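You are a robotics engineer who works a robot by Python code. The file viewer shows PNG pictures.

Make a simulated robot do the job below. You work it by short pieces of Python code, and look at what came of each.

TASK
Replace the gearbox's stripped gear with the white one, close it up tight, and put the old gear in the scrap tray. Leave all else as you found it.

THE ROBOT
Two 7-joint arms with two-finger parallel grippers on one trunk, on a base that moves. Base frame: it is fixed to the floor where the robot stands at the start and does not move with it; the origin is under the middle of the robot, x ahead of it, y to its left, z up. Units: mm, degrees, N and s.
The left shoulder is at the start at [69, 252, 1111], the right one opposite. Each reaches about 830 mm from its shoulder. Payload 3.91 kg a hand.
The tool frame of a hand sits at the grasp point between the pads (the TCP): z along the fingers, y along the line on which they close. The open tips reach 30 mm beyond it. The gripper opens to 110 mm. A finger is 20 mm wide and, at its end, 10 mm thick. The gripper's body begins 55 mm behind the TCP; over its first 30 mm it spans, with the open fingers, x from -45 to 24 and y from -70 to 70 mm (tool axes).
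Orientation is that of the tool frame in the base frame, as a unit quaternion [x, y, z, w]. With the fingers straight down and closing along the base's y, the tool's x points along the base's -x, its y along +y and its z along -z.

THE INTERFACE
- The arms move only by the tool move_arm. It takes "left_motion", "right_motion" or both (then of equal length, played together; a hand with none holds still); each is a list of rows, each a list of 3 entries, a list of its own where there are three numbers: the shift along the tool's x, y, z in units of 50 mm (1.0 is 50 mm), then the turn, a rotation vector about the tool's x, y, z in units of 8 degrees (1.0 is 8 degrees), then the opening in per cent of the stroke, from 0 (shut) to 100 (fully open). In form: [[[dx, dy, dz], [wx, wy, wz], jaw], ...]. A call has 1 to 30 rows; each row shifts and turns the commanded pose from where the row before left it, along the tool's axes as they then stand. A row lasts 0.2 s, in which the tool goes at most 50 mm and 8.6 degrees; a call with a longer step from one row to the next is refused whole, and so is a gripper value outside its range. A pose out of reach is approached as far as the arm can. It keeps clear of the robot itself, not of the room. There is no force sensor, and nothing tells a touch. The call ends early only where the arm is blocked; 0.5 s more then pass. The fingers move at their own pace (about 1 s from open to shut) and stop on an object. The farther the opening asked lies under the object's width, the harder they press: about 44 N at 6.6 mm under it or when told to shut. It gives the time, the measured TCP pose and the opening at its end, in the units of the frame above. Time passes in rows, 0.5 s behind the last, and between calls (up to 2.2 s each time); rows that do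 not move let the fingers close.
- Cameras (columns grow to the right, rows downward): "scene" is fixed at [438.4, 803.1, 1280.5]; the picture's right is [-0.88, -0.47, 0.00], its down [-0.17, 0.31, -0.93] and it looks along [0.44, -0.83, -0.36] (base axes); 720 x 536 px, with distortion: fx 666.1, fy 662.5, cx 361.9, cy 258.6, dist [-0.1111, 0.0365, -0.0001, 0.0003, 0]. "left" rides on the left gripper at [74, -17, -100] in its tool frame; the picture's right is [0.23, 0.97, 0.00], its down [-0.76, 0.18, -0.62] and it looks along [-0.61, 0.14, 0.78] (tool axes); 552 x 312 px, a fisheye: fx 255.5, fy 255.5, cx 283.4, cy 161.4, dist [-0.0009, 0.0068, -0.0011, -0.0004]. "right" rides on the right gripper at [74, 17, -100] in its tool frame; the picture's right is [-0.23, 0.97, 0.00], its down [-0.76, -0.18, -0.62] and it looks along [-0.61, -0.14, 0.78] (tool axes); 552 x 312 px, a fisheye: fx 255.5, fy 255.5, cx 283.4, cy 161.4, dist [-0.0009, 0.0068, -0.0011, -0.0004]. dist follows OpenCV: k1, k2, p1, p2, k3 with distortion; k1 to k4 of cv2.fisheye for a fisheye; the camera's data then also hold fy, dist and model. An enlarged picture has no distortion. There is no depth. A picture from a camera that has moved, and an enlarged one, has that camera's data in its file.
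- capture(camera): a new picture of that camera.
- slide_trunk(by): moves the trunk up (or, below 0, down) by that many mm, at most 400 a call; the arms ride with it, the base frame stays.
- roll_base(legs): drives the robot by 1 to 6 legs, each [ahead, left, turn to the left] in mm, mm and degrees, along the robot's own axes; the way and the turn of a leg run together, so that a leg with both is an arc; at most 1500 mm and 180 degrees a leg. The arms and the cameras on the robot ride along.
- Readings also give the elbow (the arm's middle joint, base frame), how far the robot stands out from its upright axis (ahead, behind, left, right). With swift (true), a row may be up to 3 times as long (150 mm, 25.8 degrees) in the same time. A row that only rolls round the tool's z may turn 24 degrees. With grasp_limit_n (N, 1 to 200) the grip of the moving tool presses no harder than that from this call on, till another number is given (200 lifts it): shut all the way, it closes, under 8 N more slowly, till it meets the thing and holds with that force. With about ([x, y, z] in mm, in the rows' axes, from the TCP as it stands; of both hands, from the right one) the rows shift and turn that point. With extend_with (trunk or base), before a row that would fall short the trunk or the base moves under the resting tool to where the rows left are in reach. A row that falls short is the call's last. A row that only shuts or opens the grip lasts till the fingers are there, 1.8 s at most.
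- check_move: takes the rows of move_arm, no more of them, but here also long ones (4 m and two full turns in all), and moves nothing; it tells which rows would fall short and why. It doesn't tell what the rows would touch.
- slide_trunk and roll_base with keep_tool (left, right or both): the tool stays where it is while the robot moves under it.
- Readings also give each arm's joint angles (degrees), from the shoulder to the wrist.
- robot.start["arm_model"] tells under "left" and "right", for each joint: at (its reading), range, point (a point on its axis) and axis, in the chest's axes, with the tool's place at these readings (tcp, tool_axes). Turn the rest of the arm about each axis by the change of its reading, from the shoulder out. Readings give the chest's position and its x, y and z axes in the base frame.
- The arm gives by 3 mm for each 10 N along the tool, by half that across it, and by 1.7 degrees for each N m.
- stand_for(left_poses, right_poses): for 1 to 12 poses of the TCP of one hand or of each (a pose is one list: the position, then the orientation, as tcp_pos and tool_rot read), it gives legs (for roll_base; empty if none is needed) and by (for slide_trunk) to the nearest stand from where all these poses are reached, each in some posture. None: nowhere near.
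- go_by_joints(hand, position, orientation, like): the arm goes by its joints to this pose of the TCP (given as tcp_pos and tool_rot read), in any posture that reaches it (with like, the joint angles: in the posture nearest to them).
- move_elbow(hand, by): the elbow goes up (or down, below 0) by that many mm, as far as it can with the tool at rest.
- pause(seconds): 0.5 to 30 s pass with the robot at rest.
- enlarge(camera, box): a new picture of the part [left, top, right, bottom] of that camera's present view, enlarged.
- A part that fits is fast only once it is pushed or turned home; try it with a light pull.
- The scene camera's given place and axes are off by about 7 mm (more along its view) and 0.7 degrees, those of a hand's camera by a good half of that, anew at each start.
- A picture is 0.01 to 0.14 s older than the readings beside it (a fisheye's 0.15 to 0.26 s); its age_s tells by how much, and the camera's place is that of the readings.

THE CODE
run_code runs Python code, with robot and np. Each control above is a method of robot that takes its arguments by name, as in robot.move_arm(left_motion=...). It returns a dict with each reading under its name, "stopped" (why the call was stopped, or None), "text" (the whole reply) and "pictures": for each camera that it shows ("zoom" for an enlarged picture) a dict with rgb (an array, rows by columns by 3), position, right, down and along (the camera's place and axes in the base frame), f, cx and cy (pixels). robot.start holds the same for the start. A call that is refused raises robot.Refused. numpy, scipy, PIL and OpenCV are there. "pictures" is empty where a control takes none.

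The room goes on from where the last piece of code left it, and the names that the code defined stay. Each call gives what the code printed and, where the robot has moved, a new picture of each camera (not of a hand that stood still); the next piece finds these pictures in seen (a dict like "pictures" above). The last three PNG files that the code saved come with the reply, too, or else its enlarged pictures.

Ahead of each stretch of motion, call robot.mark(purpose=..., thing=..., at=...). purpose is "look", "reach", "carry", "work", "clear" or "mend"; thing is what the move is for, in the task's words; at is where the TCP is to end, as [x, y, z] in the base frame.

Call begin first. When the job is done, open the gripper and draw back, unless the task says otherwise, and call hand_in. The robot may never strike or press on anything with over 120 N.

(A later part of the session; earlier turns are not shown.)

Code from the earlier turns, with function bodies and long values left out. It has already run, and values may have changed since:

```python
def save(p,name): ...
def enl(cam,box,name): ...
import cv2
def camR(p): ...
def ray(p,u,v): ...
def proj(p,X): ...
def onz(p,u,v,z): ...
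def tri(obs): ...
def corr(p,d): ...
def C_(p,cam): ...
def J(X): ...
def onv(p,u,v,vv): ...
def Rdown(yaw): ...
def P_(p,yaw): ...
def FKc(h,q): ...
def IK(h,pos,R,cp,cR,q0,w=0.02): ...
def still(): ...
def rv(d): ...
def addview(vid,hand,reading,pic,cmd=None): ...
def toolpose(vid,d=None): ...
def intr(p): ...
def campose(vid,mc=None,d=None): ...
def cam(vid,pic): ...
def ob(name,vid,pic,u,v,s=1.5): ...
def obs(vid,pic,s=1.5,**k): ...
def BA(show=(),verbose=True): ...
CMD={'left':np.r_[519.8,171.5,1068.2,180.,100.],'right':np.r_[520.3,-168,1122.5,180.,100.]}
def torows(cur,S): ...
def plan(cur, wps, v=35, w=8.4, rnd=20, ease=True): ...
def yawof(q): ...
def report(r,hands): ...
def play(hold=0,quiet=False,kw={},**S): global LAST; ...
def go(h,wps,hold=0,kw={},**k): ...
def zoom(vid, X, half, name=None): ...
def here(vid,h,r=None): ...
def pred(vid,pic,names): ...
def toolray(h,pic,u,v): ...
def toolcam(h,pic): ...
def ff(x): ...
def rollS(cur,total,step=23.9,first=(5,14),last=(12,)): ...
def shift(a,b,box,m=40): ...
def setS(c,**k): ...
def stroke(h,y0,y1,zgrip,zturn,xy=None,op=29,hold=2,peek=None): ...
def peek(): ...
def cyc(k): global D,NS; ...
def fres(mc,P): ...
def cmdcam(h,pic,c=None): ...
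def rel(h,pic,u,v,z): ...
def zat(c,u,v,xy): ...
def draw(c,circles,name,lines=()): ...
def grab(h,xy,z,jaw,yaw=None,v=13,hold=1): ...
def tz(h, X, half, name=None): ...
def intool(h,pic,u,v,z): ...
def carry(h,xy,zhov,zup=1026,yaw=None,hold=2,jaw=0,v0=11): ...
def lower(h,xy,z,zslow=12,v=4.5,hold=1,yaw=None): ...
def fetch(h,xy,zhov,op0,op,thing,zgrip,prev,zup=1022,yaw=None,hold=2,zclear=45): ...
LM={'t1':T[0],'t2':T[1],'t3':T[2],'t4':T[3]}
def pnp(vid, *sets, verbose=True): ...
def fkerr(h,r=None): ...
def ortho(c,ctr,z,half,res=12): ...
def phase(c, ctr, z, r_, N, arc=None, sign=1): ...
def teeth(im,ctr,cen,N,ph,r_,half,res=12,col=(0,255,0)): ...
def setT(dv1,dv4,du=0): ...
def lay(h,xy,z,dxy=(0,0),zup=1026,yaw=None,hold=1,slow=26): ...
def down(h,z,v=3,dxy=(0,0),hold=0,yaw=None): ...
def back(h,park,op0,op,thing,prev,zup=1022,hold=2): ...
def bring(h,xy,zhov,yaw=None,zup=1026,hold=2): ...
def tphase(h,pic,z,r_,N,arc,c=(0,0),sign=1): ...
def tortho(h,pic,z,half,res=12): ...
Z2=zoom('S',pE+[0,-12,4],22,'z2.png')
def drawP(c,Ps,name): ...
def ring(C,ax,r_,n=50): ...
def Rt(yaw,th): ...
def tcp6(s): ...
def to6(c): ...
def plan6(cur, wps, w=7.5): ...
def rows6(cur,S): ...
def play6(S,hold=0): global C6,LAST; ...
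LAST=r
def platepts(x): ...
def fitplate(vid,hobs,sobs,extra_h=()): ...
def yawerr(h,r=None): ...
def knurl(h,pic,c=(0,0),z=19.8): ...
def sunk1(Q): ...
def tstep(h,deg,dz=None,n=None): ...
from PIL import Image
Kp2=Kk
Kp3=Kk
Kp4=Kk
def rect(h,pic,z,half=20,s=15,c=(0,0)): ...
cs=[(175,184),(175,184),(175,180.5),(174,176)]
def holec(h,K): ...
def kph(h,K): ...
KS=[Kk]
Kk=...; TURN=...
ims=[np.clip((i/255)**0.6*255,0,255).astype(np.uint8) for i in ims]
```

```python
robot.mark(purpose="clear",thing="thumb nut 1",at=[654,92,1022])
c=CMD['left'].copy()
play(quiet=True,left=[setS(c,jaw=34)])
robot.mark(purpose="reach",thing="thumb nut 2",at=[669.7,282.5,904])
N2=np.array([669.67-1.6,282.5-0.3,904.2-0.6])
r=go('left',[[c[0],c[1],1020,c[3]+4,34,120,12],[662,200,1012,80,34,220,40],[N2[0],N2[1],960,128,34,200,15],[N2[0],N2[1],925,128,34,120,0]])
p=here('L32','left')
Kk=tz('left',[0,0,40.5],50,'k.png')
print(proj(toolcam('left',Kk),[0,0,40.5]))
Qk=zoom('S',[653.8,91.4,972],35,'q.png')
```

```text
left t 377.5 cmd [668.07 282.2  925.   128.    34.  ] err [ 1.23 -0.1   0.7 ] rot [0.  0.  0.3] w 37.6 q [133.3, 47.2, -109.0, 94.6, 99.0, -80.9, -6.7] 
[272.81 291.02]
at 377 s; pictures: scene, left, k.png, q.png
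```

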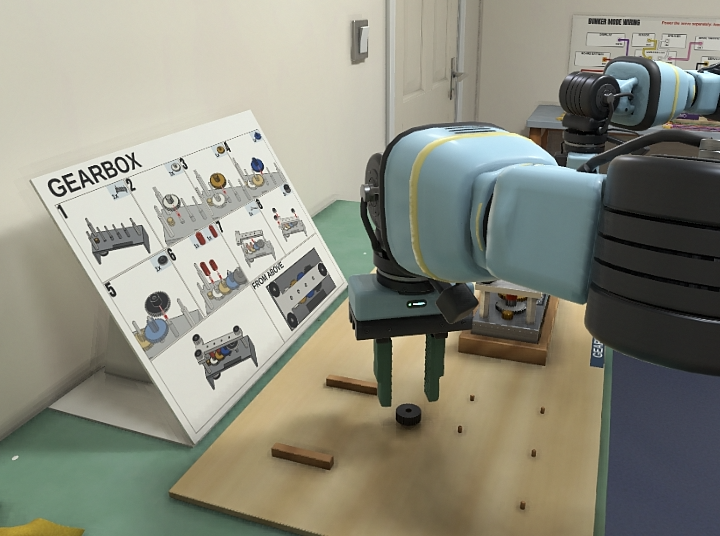

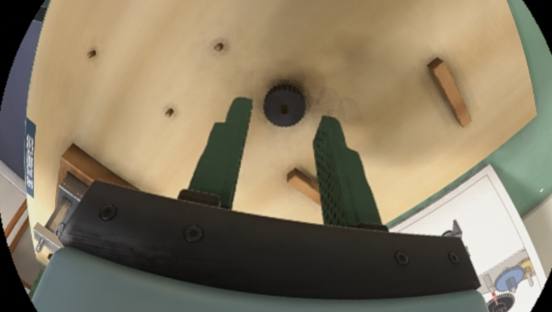

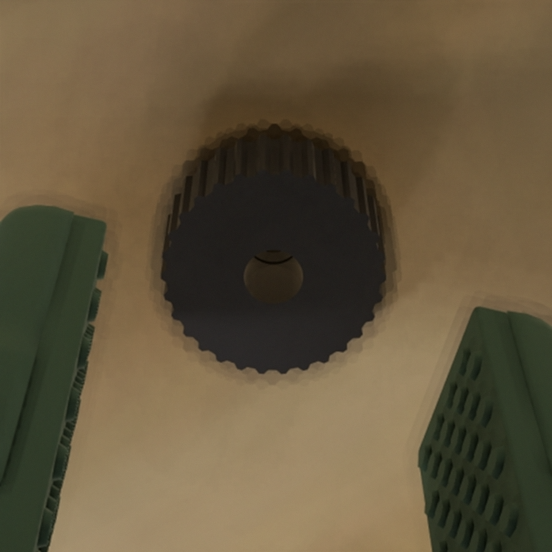

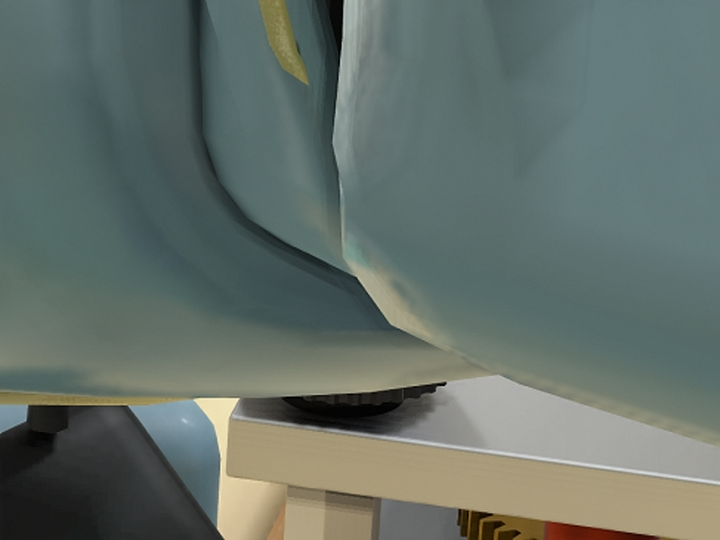

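```python
C=toolcam('left',Kk)
for z in (40,41,42): 
    print(z,onz(C,(273.3,277),z), np.linalg.norm(onz(C,(162,272),z)-onz(C,(386,272),z)))
print(toolpose('L32') if True else '')
Z2=zoom('S',[669.7,282.5,884],30,'q.png')
print(proj(cam('S',Z2),[[669.67,282.5,884.6]]))
```

```text
Traceback (most recent call last):
  File "code142", line 3, in <module>
    print(z,onz(C,(273.3,277),z), np.linalg.norm(onz(C,(162,272),z)-onz(C,(386,272),z)))
            ~~~^^^^^^^^^^^^^^^^^
TypeError: onz() missing 1 required positional argument: 'z'
at 377 s; pictures: none, as the robot has not moved
```

```python
C=toolcam('left',Kk)
for z in (40,41,42): 
    print(z,onz(C,273.3,277,z), np.linalg.norm(onz(C,162,272,z)-onz(C,386,272,z)))
Z2=zoom('S',[669.7,282.5,884],30,'q.png')
print(proj(cam('S',Z2),[[669.67,282.5,884.6]]))
```

```text
40 [ 1.97 -0.43 40.  ] 25.136643320068284
41 [ 1.47 -0.31 41.  ] 25.323372007937095
42 [ 0.97 -0.18 42.  ] 25.510100695805903
[363.03 260.4 ]
at 377 s; pictures: q.png
```

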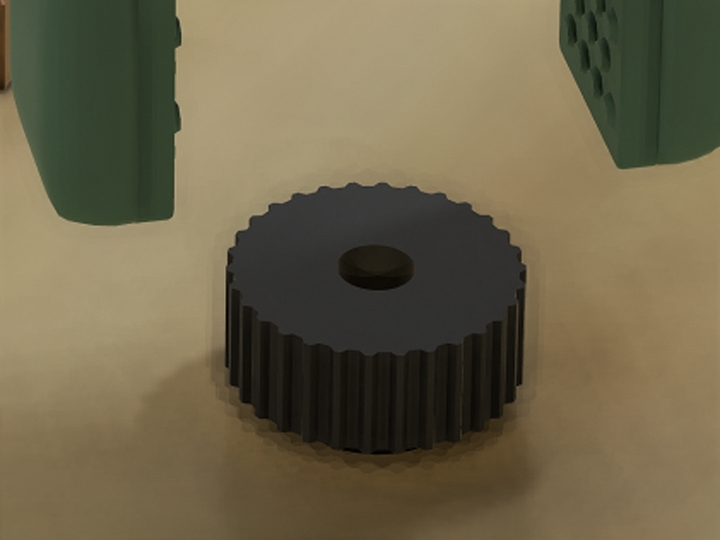

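```python
r=grab('left',(N2[0]-1.1,N2[1]+0.8),903.6,34,v=9)
K2=tz('left',[0,0,19.5],50,'k.png');print(kph('left',K2))
Z2=zoom('S',[669.7,282.5,884],30,'q.png')
```

```text
left t 379.2 cmd [666.97 283.   903.6  128.     0.  ] err [ 0.33 -1.    1.6 ] rot [0.   0.   0.05] w 24.1 q [131.1, 47.3, -109.4, 94.9, 97.3, -79.0, -6.4] 
((np.float64(0.1), np.float64(0.1)), (6.78, 0.49))
at 379 s; pictures: scene, left, k.png, q.png
```

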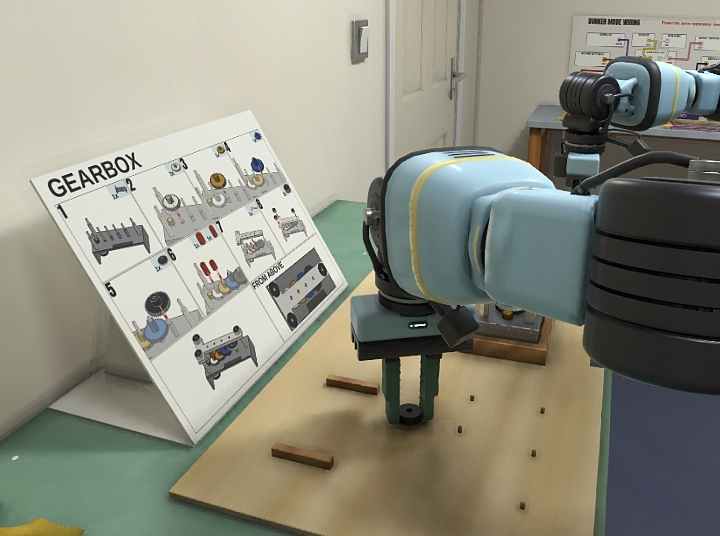

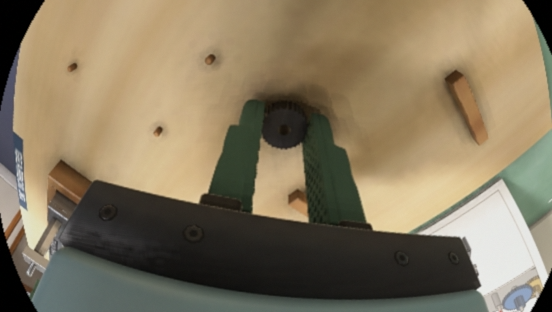

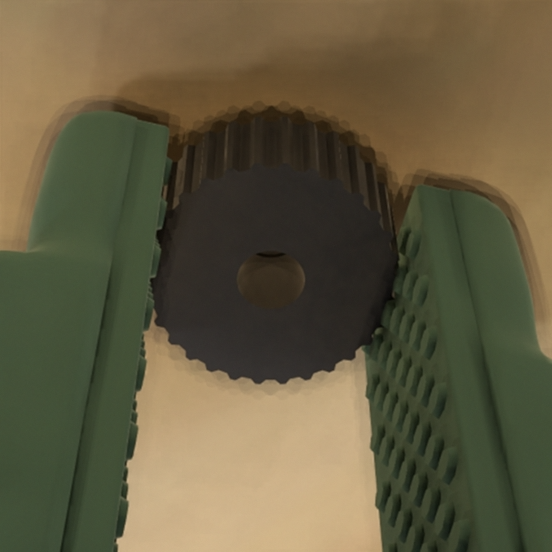

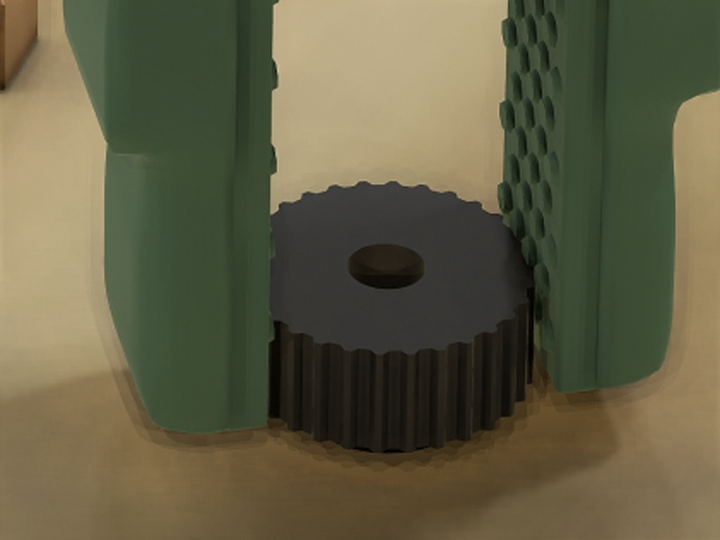

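```python
robot.mark(purpose="carry",thing="thumb nut 2",at=[598.4,83.5,994])
c=CMD['left'].copy()
r=go('left',[[c[0],c[1],c[2]+10,c[3],0,6,2],[c[0]-8,c[1]-25,1024,c[3]+45,0,26,45],[596.6,83.3,1024,255,0,30,10],[596.6,83.3,1009.3,257,0,10,2],[596.6,83.3,1002.3,257,0,4]],hold=2)
p=here('L33','left')
K2b=tz('left',[0,0,19.5],50,'k.png');print(kph('left',K2b))
Z2=zoom('S',[598.4,83.5,972],35,'q.png')
E2=enl('left',[200,20,370,170],'e.png')
print(LM['s1'],LM['s2'],LM['t1'],LM['t2'])
print({n:np.round(proj(cam('L33',E2),LM[n]),1).tolist() for n in ('s1','s2','t1','t2','t3','t4','s3')})
```

```text
left t 383.9 cmd [ 596.6   83.3 1002.3  257.     0. ] err [2.  0.6 1.2] rot [0.   0.   0.25] w 24.1 q [149.3, 23.3, -112.7, 102.5, 115.5, -75.5, 147.5] 
((np.float64(0.3), np.float64(-0.3)), (5.06, 0.57))
[654.16  91.7  967.31] [598.45  83.92 967.44] [630.18  59.85 954.95] [633.82  34.11 954.95]
{'s1': [8.9, 391.6], 's2': [271.0, 363.9], 't1': [113.6, 222.3], 't2': [75.0, 73.0], 't3': [20.5, -138.1], 't4': [-61.7, -456.1], 's3': [-339.5, -1365.7]}
at 384 s; pictures: scene, left, k.png, q.png, e.png
```

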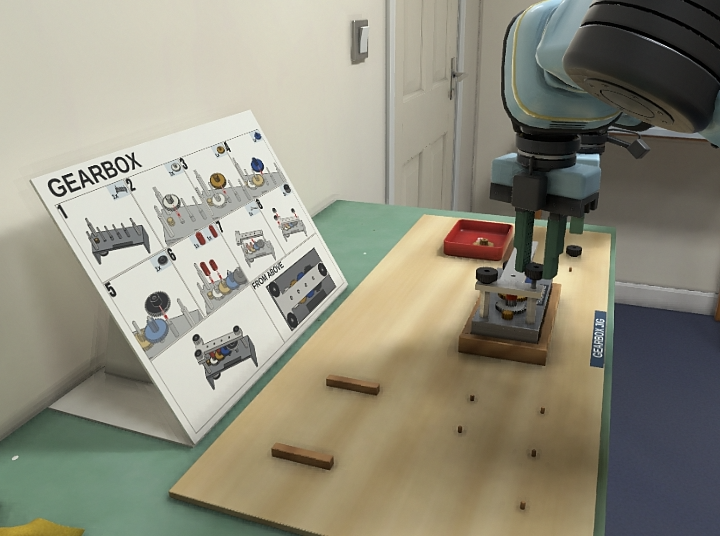

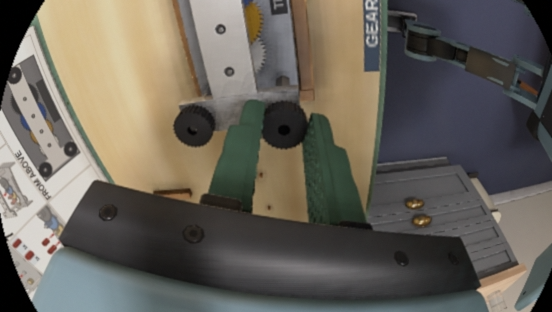

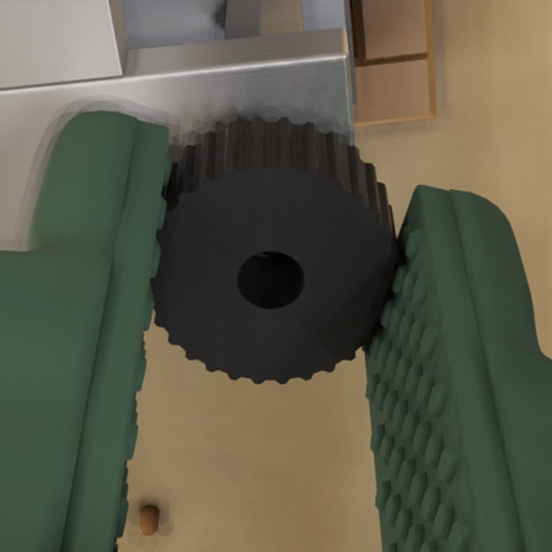

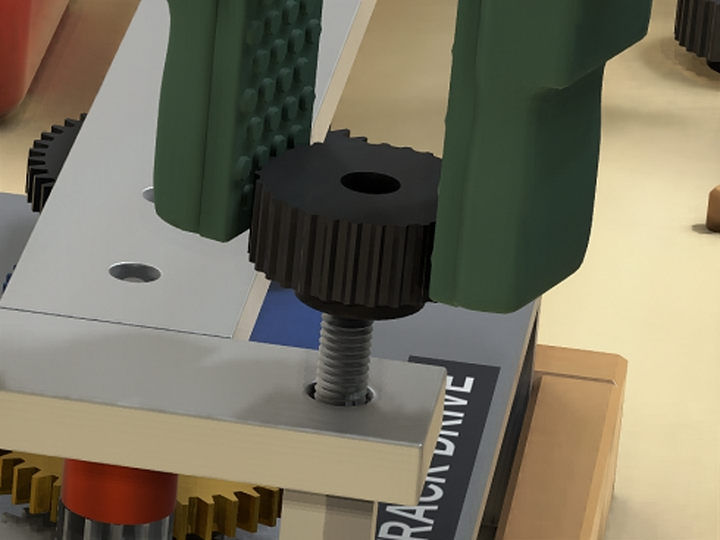

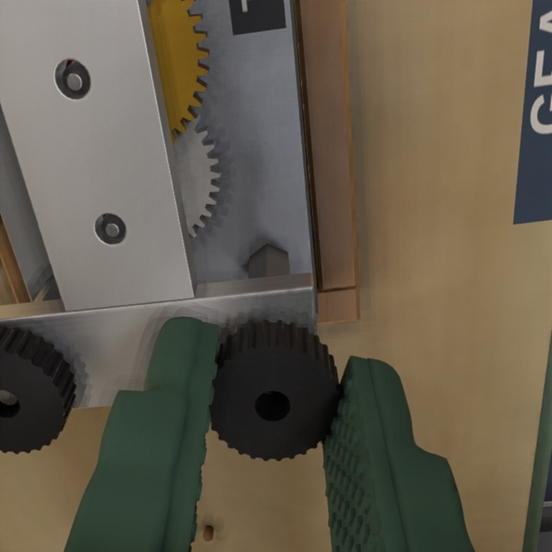

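```python
Ea=enl('left',[170,15,300,150],'e.png')
print({n:np.round(proj(cam('L33',Ea),LM[n]),1).tolist() for n in ('s1','s2','t1','t2')})
Zs=zoom('S',[598.4,83.5,970],20,'q.png')
print(proj(cam('S',Zs),[LM['s2'],LM['s2']-[0,0,11.1],LM['s2']+[0,0,15.5]]))
```

```text
{'s1': [163.5, 468.7], 's2': [474.1, 435.9], 't1': [287.6, 268.1], 't2': [241.9, 91.2]}
[[355.85 301.25]
 [343.79 429.05]
 [372.89 120.53]]
at 384 s; pictures: e.png, q.png
```

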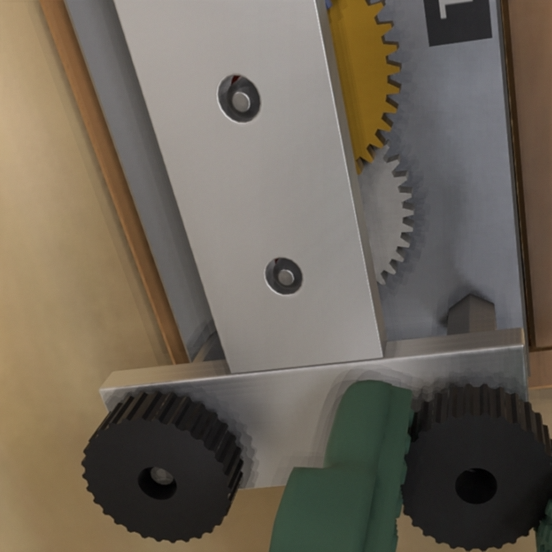

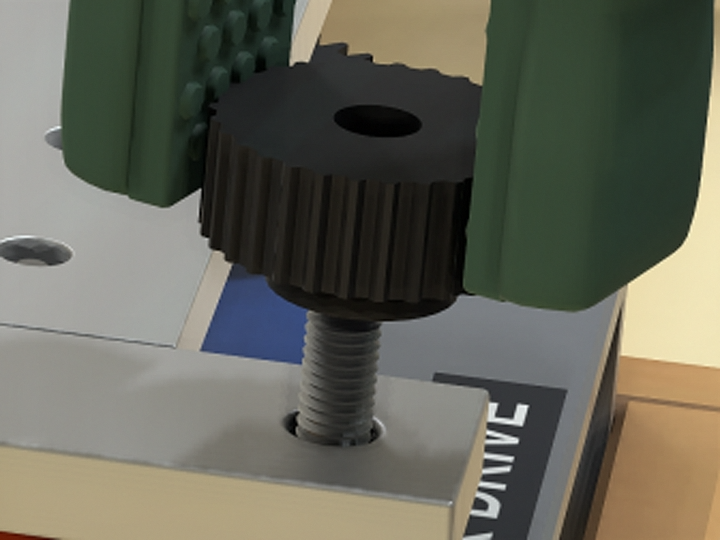

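```python
e=pnp('L33',(Ea,{'t1':(286.5,277.5),'t2':(241,101.5),'s1':(162.5,476,2.5)}))
p,R=toolpose('L33')
for z in (19.8,20.4):
    n=intool('left',K2b,270.7,280,z);print(z,n,p+R@n,p+R@n-LM['s2'])
print(tri([(cam('S',Zs),377+9.5,120.5),(cam('L33',K2b),270.7,280)]))
```

```text
L33 tool [ 597.67   82.75 1003.43] minus cmd [ 1.07 -0.55  1.13] sd [0.21 0.2  0.5 ] res [ 0.14 -1.02 -0.05 -0.22  0.3  -0.02]
19.8 [ 0.23 -0.26 19.8 ] [597.9   82.45 983.63] [-0.55 -1.47 16.19]
20.4 [-0.14 -0.17 20.4 ] [597.9   82.83 983.03] [-0.55 -1.1  15.59]
(array([597.75,  82.97, 982.75]), [0.15, 0.15])
at 384 s; pictures: none, as the robot has not moved
```

```python
c=CMD['left'].copy()
S=[setS(c,x=c[0]+0.7,y=c[1]+1.0,z=1002.0),setS(c,x=c[0]+0.7,y=c[1]+1.0,z=1000.8),setS(c,x=c[0]+0.7,y=c[1]+1.0,z=999.3)]
r=play(left=S)
p=here('L34','left')
Ea=enl('left',[170,15,300,150],'e.png')
Zs2=zoom('S',[598.4,83.5,970],20,'q.png')
K2c=tz('left',[0,0,19.5],50);print(kph('left',K2c))
print('nut',shift(Zs,Zs2,(300,90,450,160),60),'plate',shift(Zs,Zs2,(270,400,490,500)))
```

```text
left t 385.0 cmd [597.3  84.3 999.3 257.    0. ] err [1.6 0.3 1. ] rot [-0.16  0.02  0.25] w 24.1 q [149.0, 23.5, -112.9, 102.6, 115.1, -75.3, 147.4] 
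((np.float64(0.2), np.float64(-0.3)), (5.23, 0.53))
nut (array([-20.35,  40.56], dtype=float32), 0.99) plate (array([-0.04,  0.02], dtype=float32), 0.99)
at 385 s; pictures: scene, left, e.png, q.png
```

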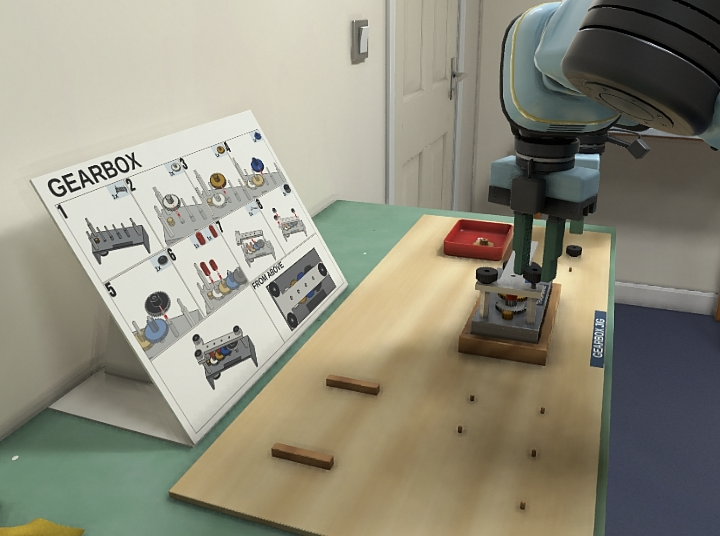

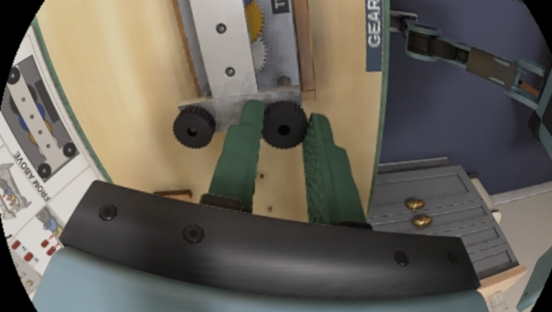

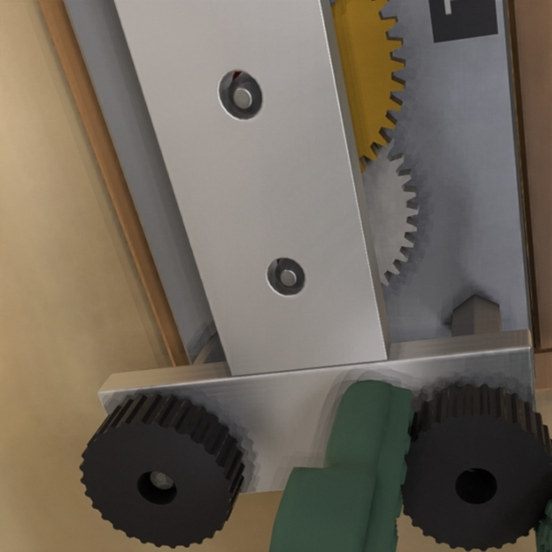

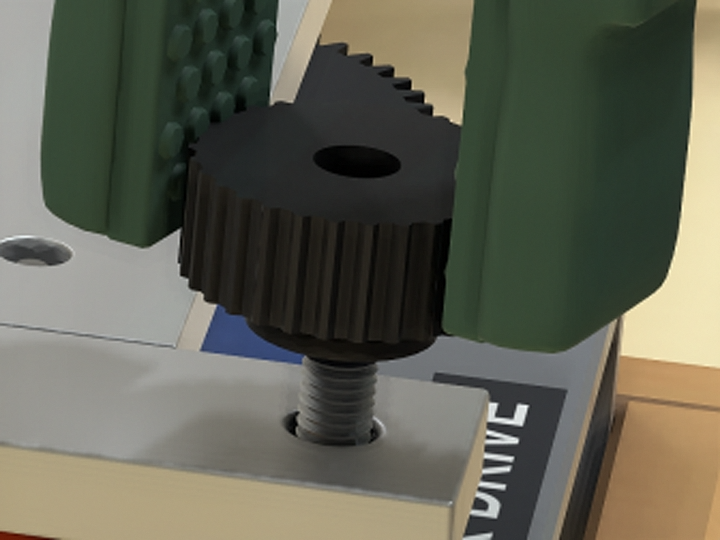

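```python
r=down('left',993.1,v=2.5,dxy=(-0.2,0))
Zs3=zoom('S',[598.4,83.5,970],20,'q.png')
K2d=tz('left',[0,0,19.5],50,'k.png');print(kph('left',K2d))
s=shift(Zs,Zs3,(300,90,450,160),130);print('nut',s,'top z',982.75-(s[0][1]-5)/11.6,'plate',shift(Zs,Zs3,(270,430,490,500)))
```

```text
left t 386.0 cmd [597.1  84.3 993.1 257.    0. ] err [2.  0.6 2.5] rot [-0.07  0.09  0.25] w 24.1 q [148.5, 23.3, -113.1, 102.8, 114.7, -74.8, 147.7] 
((np.float64(0.3), np.float64(-0.3)), (5.11, 0.57))
nut (array([-18.15, 100.71], dtype=float32), 0.99) top z 974.499 plate (array([5.22, 0.66], dtype=float32), 0.94)
at 386 s; pictures: scene, left, q.png, k.png
```

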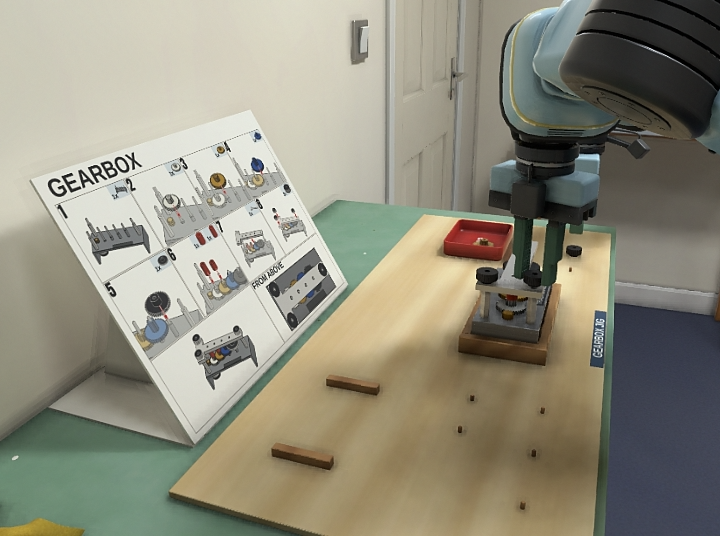

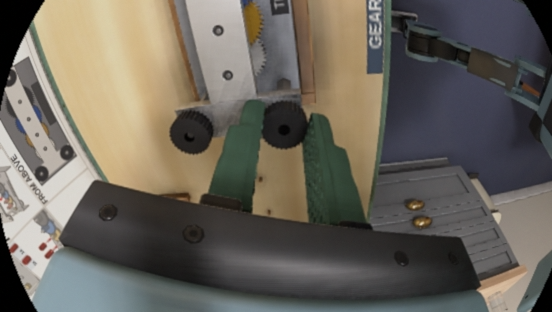

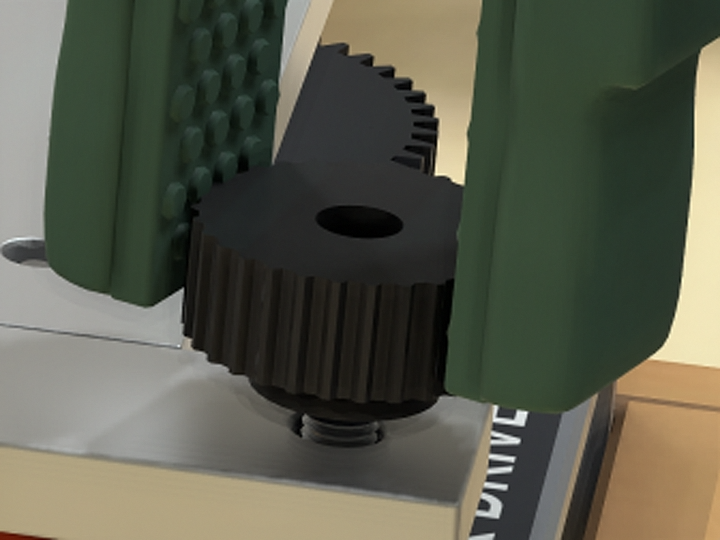

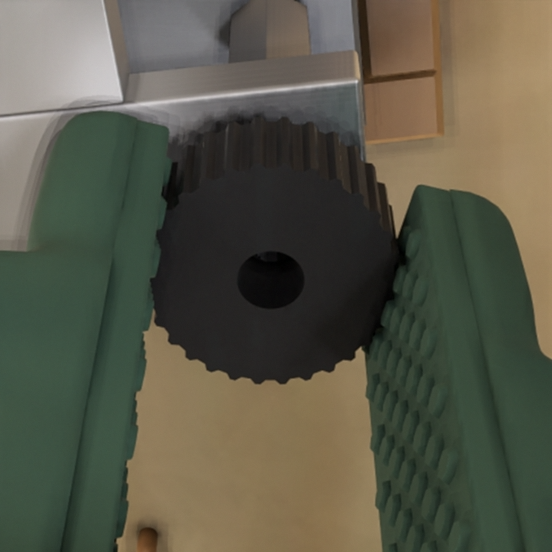

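```python
robot.mark(purpose="work",thing="thumb nut 2: screw on",at=[598.4,83.8,994])
c=CMD['left'].copy()
S=rollS(c,-308)
for i,s in enumerate(S): s[2]=c[2]-0.5*(i+1)/len(S)
r=play(left=S,hold=1);TURN2=308
Zs4=zoom('S',[598.4,83.5,970],20,'q.png')
K2e=tz('left',[0,0,19.5],50,'k.png');print(kph('left',K2e))
print('nut',shift(Zs3,Zs4,(305,195,415,250),40),'plate',shift(Zs3,Zs4,(100,440,480,520)))
```

```text
left t 389.4 cmd [597.1  84.3 992.6 -51.    0. ] err [1.4 0.5 2. ] rot [-0.05 -0.1   0.07] w 24.1 q [129.2, 26.8, -88.5, 102.8, 99.8, -93.8, -154.4] 
((np.float64(0.2), np.float64(-0.2)), (5.67, 0.54))
nut (array([2.76, 9.11], dtype=float32), 0.98) plate (array([ 3.86, -0.58], dtype=float32), 0.99)
at 389 s; pictures: scene, left, q.png, k.png
```

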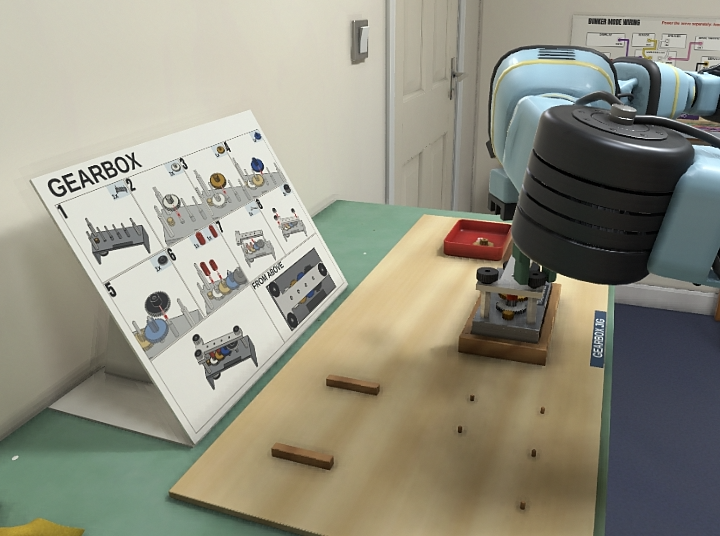

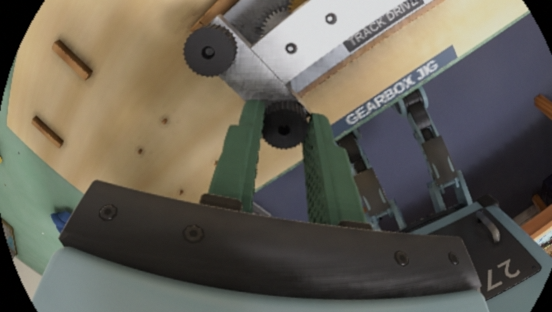

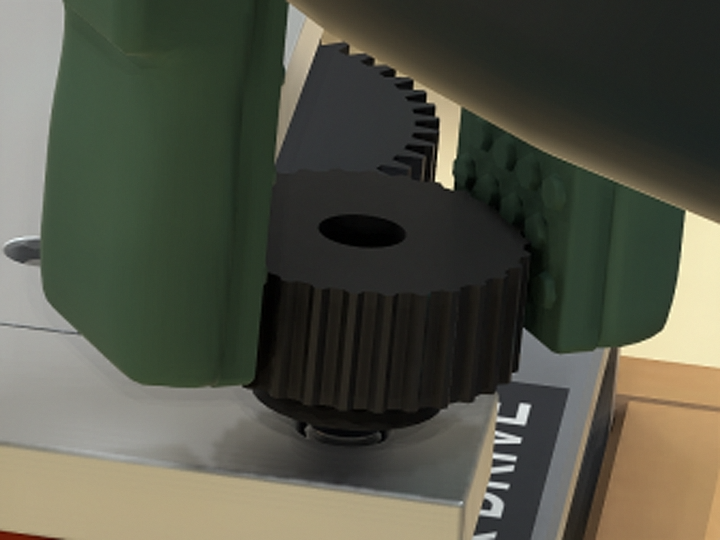

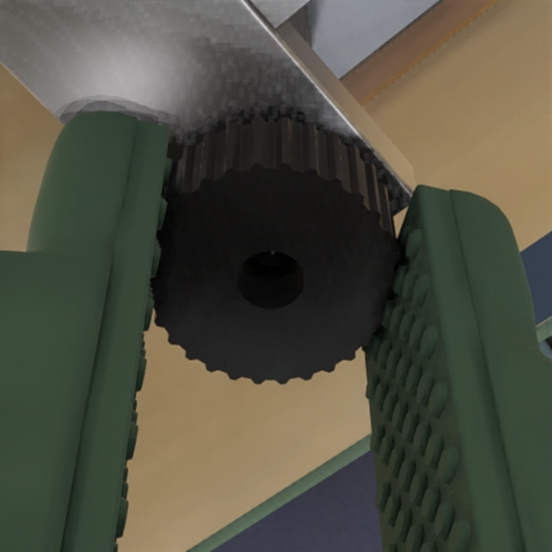

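```python
XY2=(597.2,84.2)
def pk():
    global KG
    KG=tz('left',[0,0,19.5],50);print('grip',kph('left',KG))
z0=993.2-0.856
r=stroke('left',257,-51,z0,z0-0.6,xy=XY2,hold=1);TURN2+=308
Zs5=zoom('S',[598.4,83.5,970],20,'q.png')
K2e=tz('left',[0,0,19.5],50,'k.png');print(kph('left',K2e))
def sunk2(Z): 
    a=shift(Zs3,Z,(305,195,415,250),60);b=shift(Zs3,Z,(100,455,480,520));return round(float(a[0][1]-b[0][1])/11.6,2),a,b
print(TURN2,sunk2(Zs5))
```

```text
left t 397.1 cmd [597.2   84.2  991.74 -51.     0.  ] err [1.7  0.4  2.16] rot [-0.1  -0.21  0.18] w 23.7 q [128.7, 26.8, -88.3, 102.9, 99.3, -93.7, -154.3] 
((np.float64(0.1), np.float64(-0.1)), (1.98, 0.54))
616 (1.72, (array([-1.83, 18.93], dtype=float32), 0.99), (array([-0.07, -0.97], dtype=float32), 0.98))
at 397 s; pictures: scene, q.png, k.png
```

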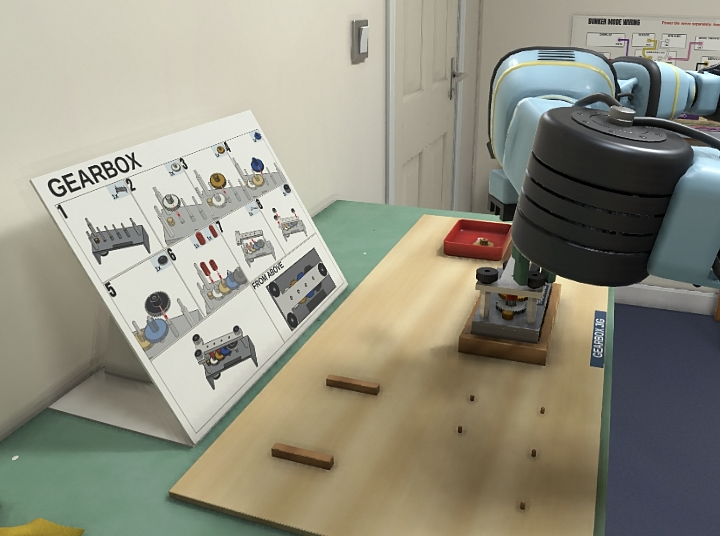

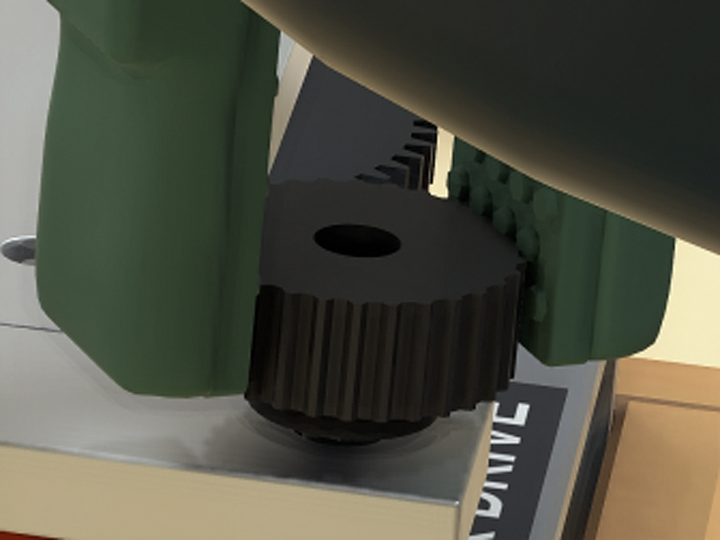

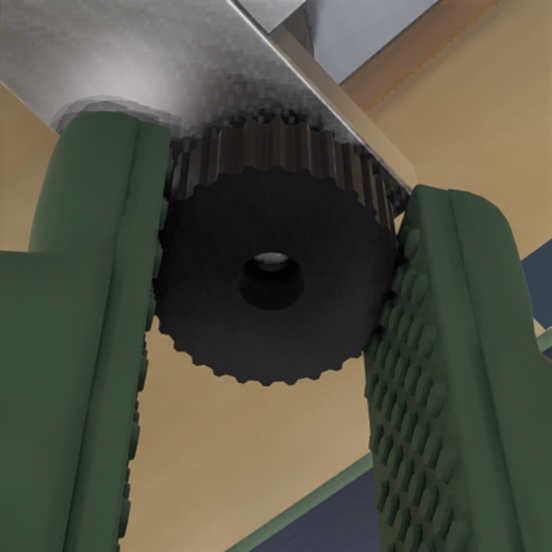

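```python
for k in (2,3):
    z0=993.2-0.856*k
    r=stroke('left',257,-51,z0,z0-0.6,xy=XY2,hold=0 if k==2 else 1);TURN2+=308
    Zs5=zoom('S',[598.4,83.5,970],20,'q.png')
    print(TURN2,sunk2(Zs5),yawerr('left'))
K2e=tz('left',[0,0,19.5],50,'k.png');print(kph('left',K2e))
```

```text
left t 404.9 cmd [597.2   84.2  990.89 -51.     0.  ] err [1.   0.3  1.11] rot [-0.1   0.05  0.07] w 24.0 q [128.2, 26.8, -87.9, 103.0, 99.2, -94.1, -154.3] 
924 (2.58, (array([ 2.47, 30.04], dtype=float32), 0.98), (array([5.28, 0.11], dtype=float32), 0.98)) 0.07330985182771707
left t 413.0 cmd [597.2   84.2  990.03 -51.     0.  ] err [ 1.7  -0.3   2.37] rot [-0.16  0.2   0.18] w 24.1 q [128.3, 26.8, -87.9, 102.9, 99.2, -94.2, -154.3] 
1232 (3.44, (array([-3.88, 39.51], dtype=float32), 0.98), (array([-0.09, -0.45], dtype=float32), 0.97)) 0.17679825322915785
((np.float64(0.3), np.float64(-0.2)), (6.49, 0.55))
at 413 s; pictures: scene, q.png, k.png
```

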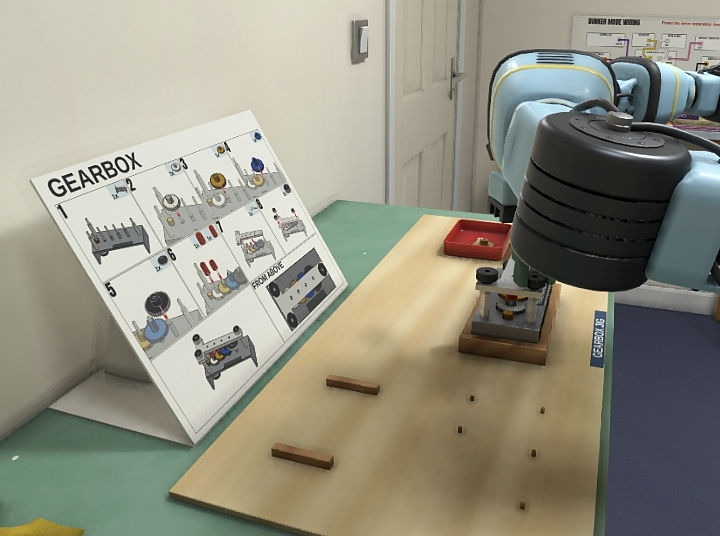

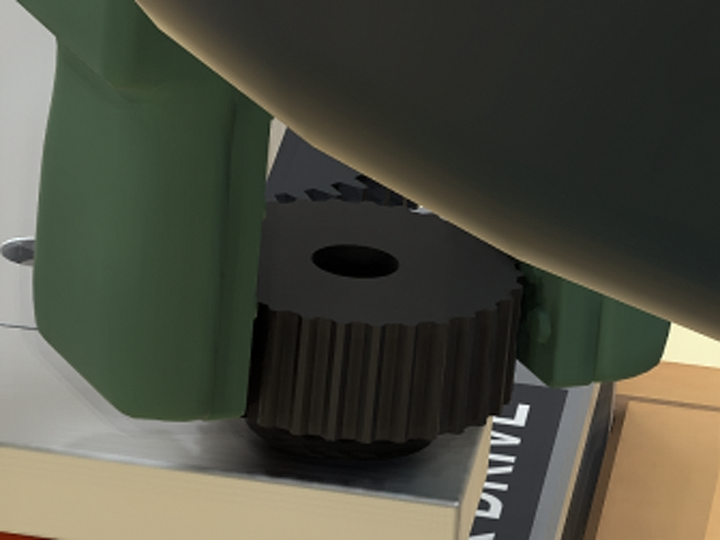

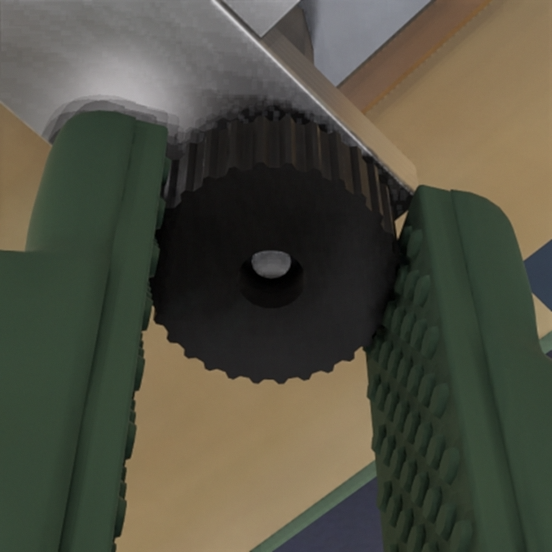

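```python
def laststroke(h,y0,z0,xy,fast,slow,dz=0.6,op=29):
    c=CMD[h];S=[setS(c,jaw=op)]
    s=setS(S[-1],z=z0,yaw=c[3]+6);s[:2]=xy;S.append(s)
    S+=rollS(S[-1],y0-S[-1][3],first=(16,),last=(12,))
    S.append(setS(S[-1],jaw=0))
    play(quiet=True,**{h:S})
    global KG
    KG=tz(h,[0,0,19.5],50)
    S=rollS(S[-1],-fast,first=(6,16),last=(14,))
    n=int(np.ceil(slow/8))
    for i in range(n): S.append(setS(S[-1],yaw=S[-1][3]-slow/n))
    for i,s in enumerate(S): s[2]=z0-dz*min(1,(y0-s[3])/fast)
    return play(hold=1,**{h:S})
robot.mark(purpose="work",thing="thumb nut 2: tighten",at=[598.4,83.8,990])
r=laststroke('left',257,989.4,XY2,212,40);TURN2+=252
K2e=tz('left',[0,0,19.5],50,'k.png');print('grip',kph('left',KG),'now',kph('left',K2e),'yawerr',yawerr('left'))
Zs6=zoom('S',[598.4,83.5,970],20,'q.png')
print(TURN2,sunk2(Zs6))
```

```text
left t 421.8 cmd [597.2  84.2 988.8   5.    0. ] err [3.1 0.9 3.1] rot [-0.23 -0.01  0.27] w 24.2 q [129.5, 26.9, -91.0, 102.9, 100.0, -91.5, -98.7] 
grip ((np.float64(0.3), np.float64(-0.3)), (2.7, 0.53)) now ((np.float64(-0.2), np.float64(-0.2)), (7.72, 0.33)) yawerr 0.27276343902981953
1484 (-5.3, (array([ -6.68, -60.  ]), 0.51), (array([0.21, 1.46], dtype=float32), 0.95))
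at 422 s; pictures: scene, left, k.png, q.png
```

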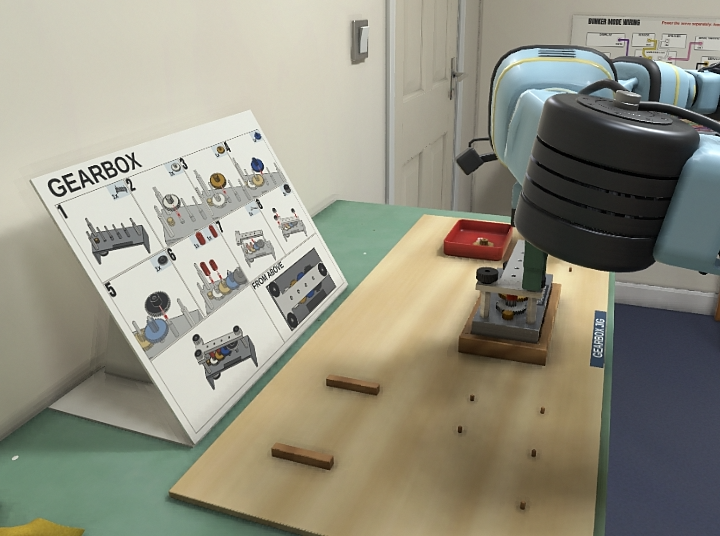

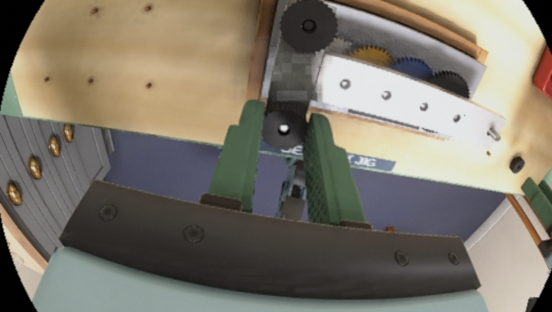

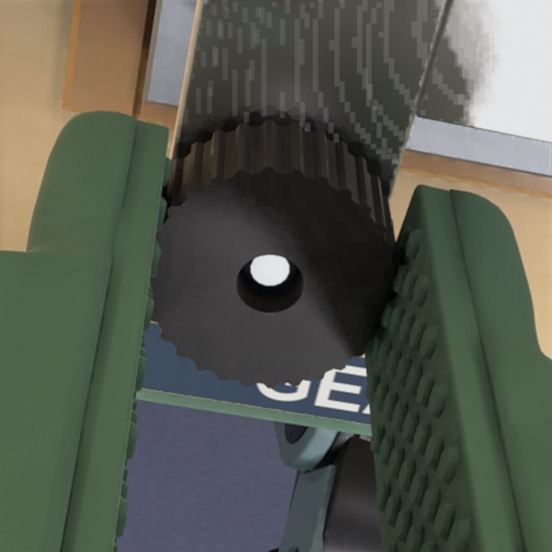

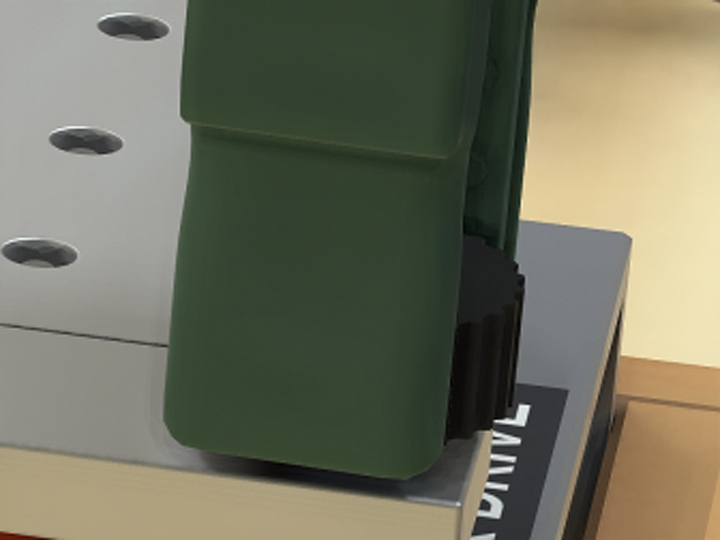

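```python
def show(h,KS,name='c.png',s=14):
    ims=[rect(h,K,19.8,16,s) for K in KS]
    ims=[np.clip((i/255)**0.5*255,0,255).astype(np.uint8) for i in ims]
    Image.fromarray(np.hstack(ims)).save(name)
show('left',[KG,K2e],s=18)
for K in (KG,K2e):
    c=holec('left',K);print(c,[tphase('left',K,19.8,12.6,32,a,c,sg) for a,sg in (((165,232),-1),((125,165),-1),((-35,35),1),((-35,35),-1))])
print(LAST['text'][:400]);print(fkerr('left'))
```

```text
(np.float64(0.3), np.float64(-0.3)) [(2.7, 0.53), (10.58, 0.63), (4.33, 0.05), (9.95, 0.05)]
(np.float64(-0.2), np.float64(-0.2)) [(7.72, 0.33), (8.65, 0.45), (1.48, 0.25), (7.1, 0.25)]
t: 421.8
left_tcp_pos: [600.3, 85.1, 991.9]
left_tool_rot: [0.999, 0.046, 0.0, 0.002]
left_grip_width: 24.2
left_joint angles: [129.5, 26.9, -91.0, 102.9, 100.0, -91.5, -98.7]
left_elbow: [497.9, 374.3, 1169.2]
right_tcp_pos: [616.9, -273.8, 947.2]
right_tool_rot: [-0.086, 0.996, 0.001, -0.003]
right_grip_width: 37.3
right_joint angles: [124.4, 53.8, -92.6, 107.3, -86.1, 90.9, -136.5]
right_elbow:
[2.12 0.6 ]
at 422 s; pictures: c.png
```

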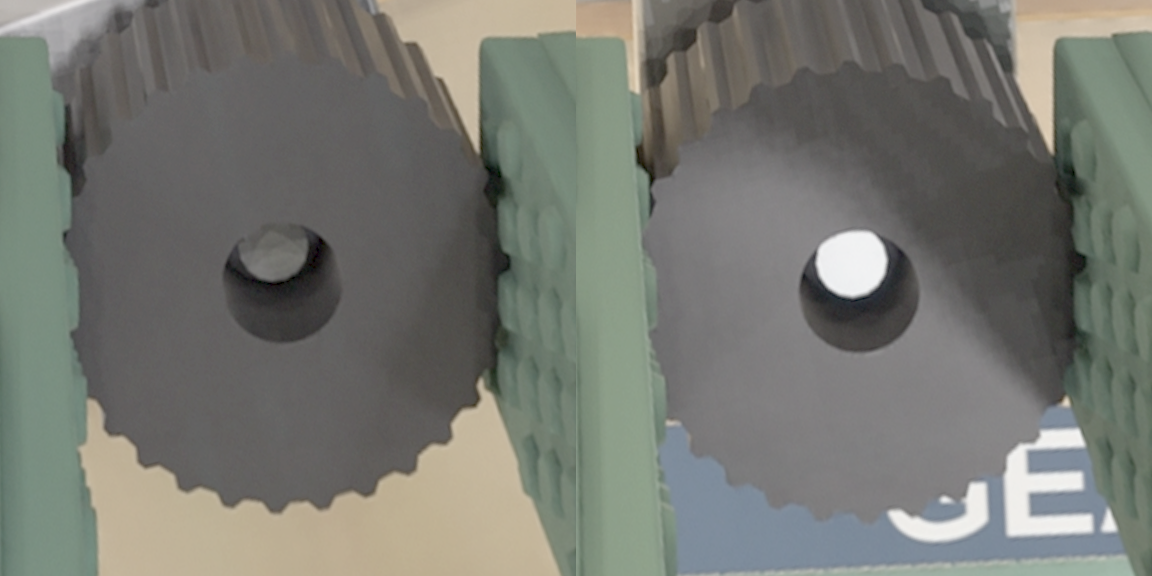

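```python
KS=[K2e]
for i in range(2):
    c=CMD['left'];r=play(hold=1,quiet=True,left=[setS(c,yaw=c[3]-7.5,z=c[2]+0.3)]);TURN2+=7.5
    K=tz('left',[0,0,19.5],50);KS.append(K)
    print(TURN2,r['left_tcp_pos'],r['left_grip_width'],round(yawerr('left'),2),kph('left',K))
show('left',KS,s=15)
```

```text
1491.5 [600.0, 85.0, 991.8] 24.2 0.9 ((np.float64(-0.2), np.float64(-0.2)), (8.09, 0.42))
1499.0 [600.3, 85.0, 991.8] 24.1 0.82 ((np.float64(0.0), np.float64(-0.3)), (4.13, 0.47))
at 423 s; pictures: scene, left, c.png
```

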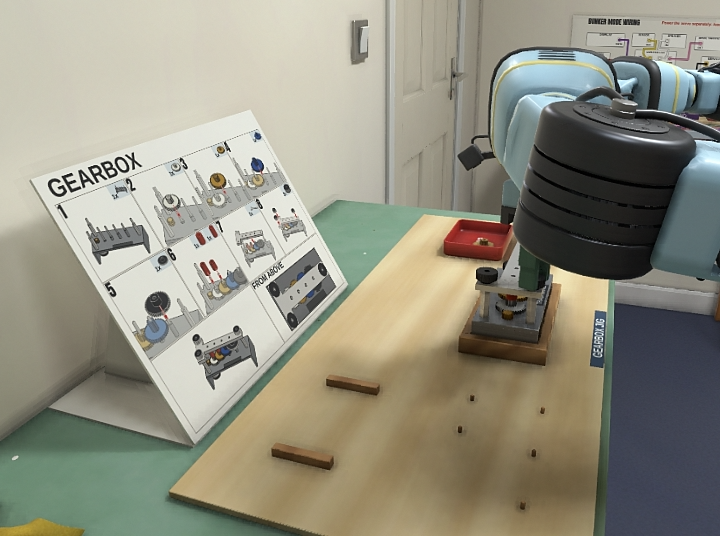

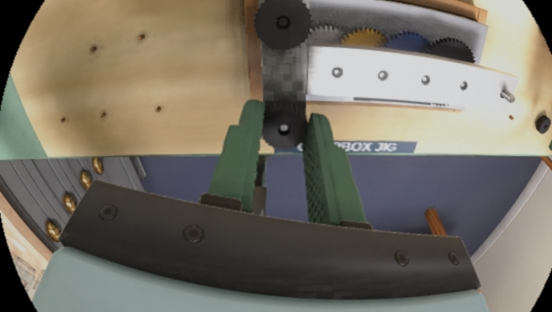

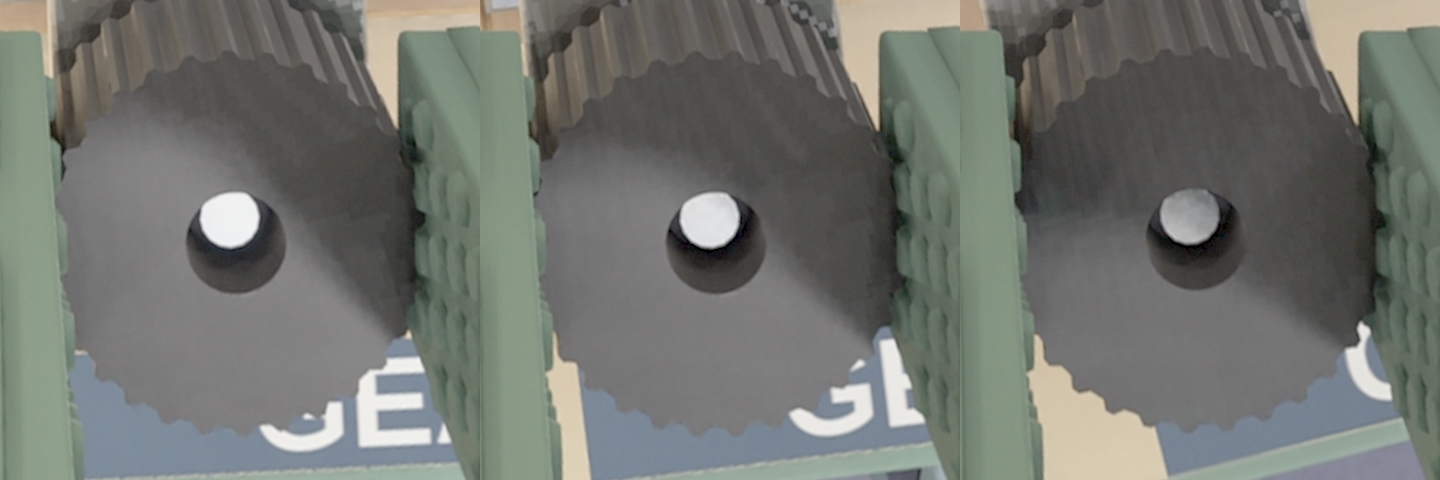

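```python
KS=[KS[-1]]
for i in range(2):
    c=CMD['left'];r=play(hold=1,quiet=True,left=[setS(c,yaw=c[3]-7.5,z=c[2]+0.2,x=c[0]+0.2)]);TURN2+=7.5
    K=tz('left',[0,0,19.5],50);KS.append(K)
    print(TURN2,r['left_tcp_pos'],r['left_grip_width'],round(yawerr('left'),2),kph('left',K))
show('left',KS,s=15)
```

```text
1506.5 [600.3, 85.1, 991.8] 24.2 0.82 ((np.float64(0.3), np.float64(-0.3)), (8.32, 0.54))
1514.0 [600.4, 85.0, 991.9] 24.5 0.63 ((np.float64(0.2), np.float64(-0.2)), (0.14, 0.54))
at 425 s; pictures: scene, left, c.png
```

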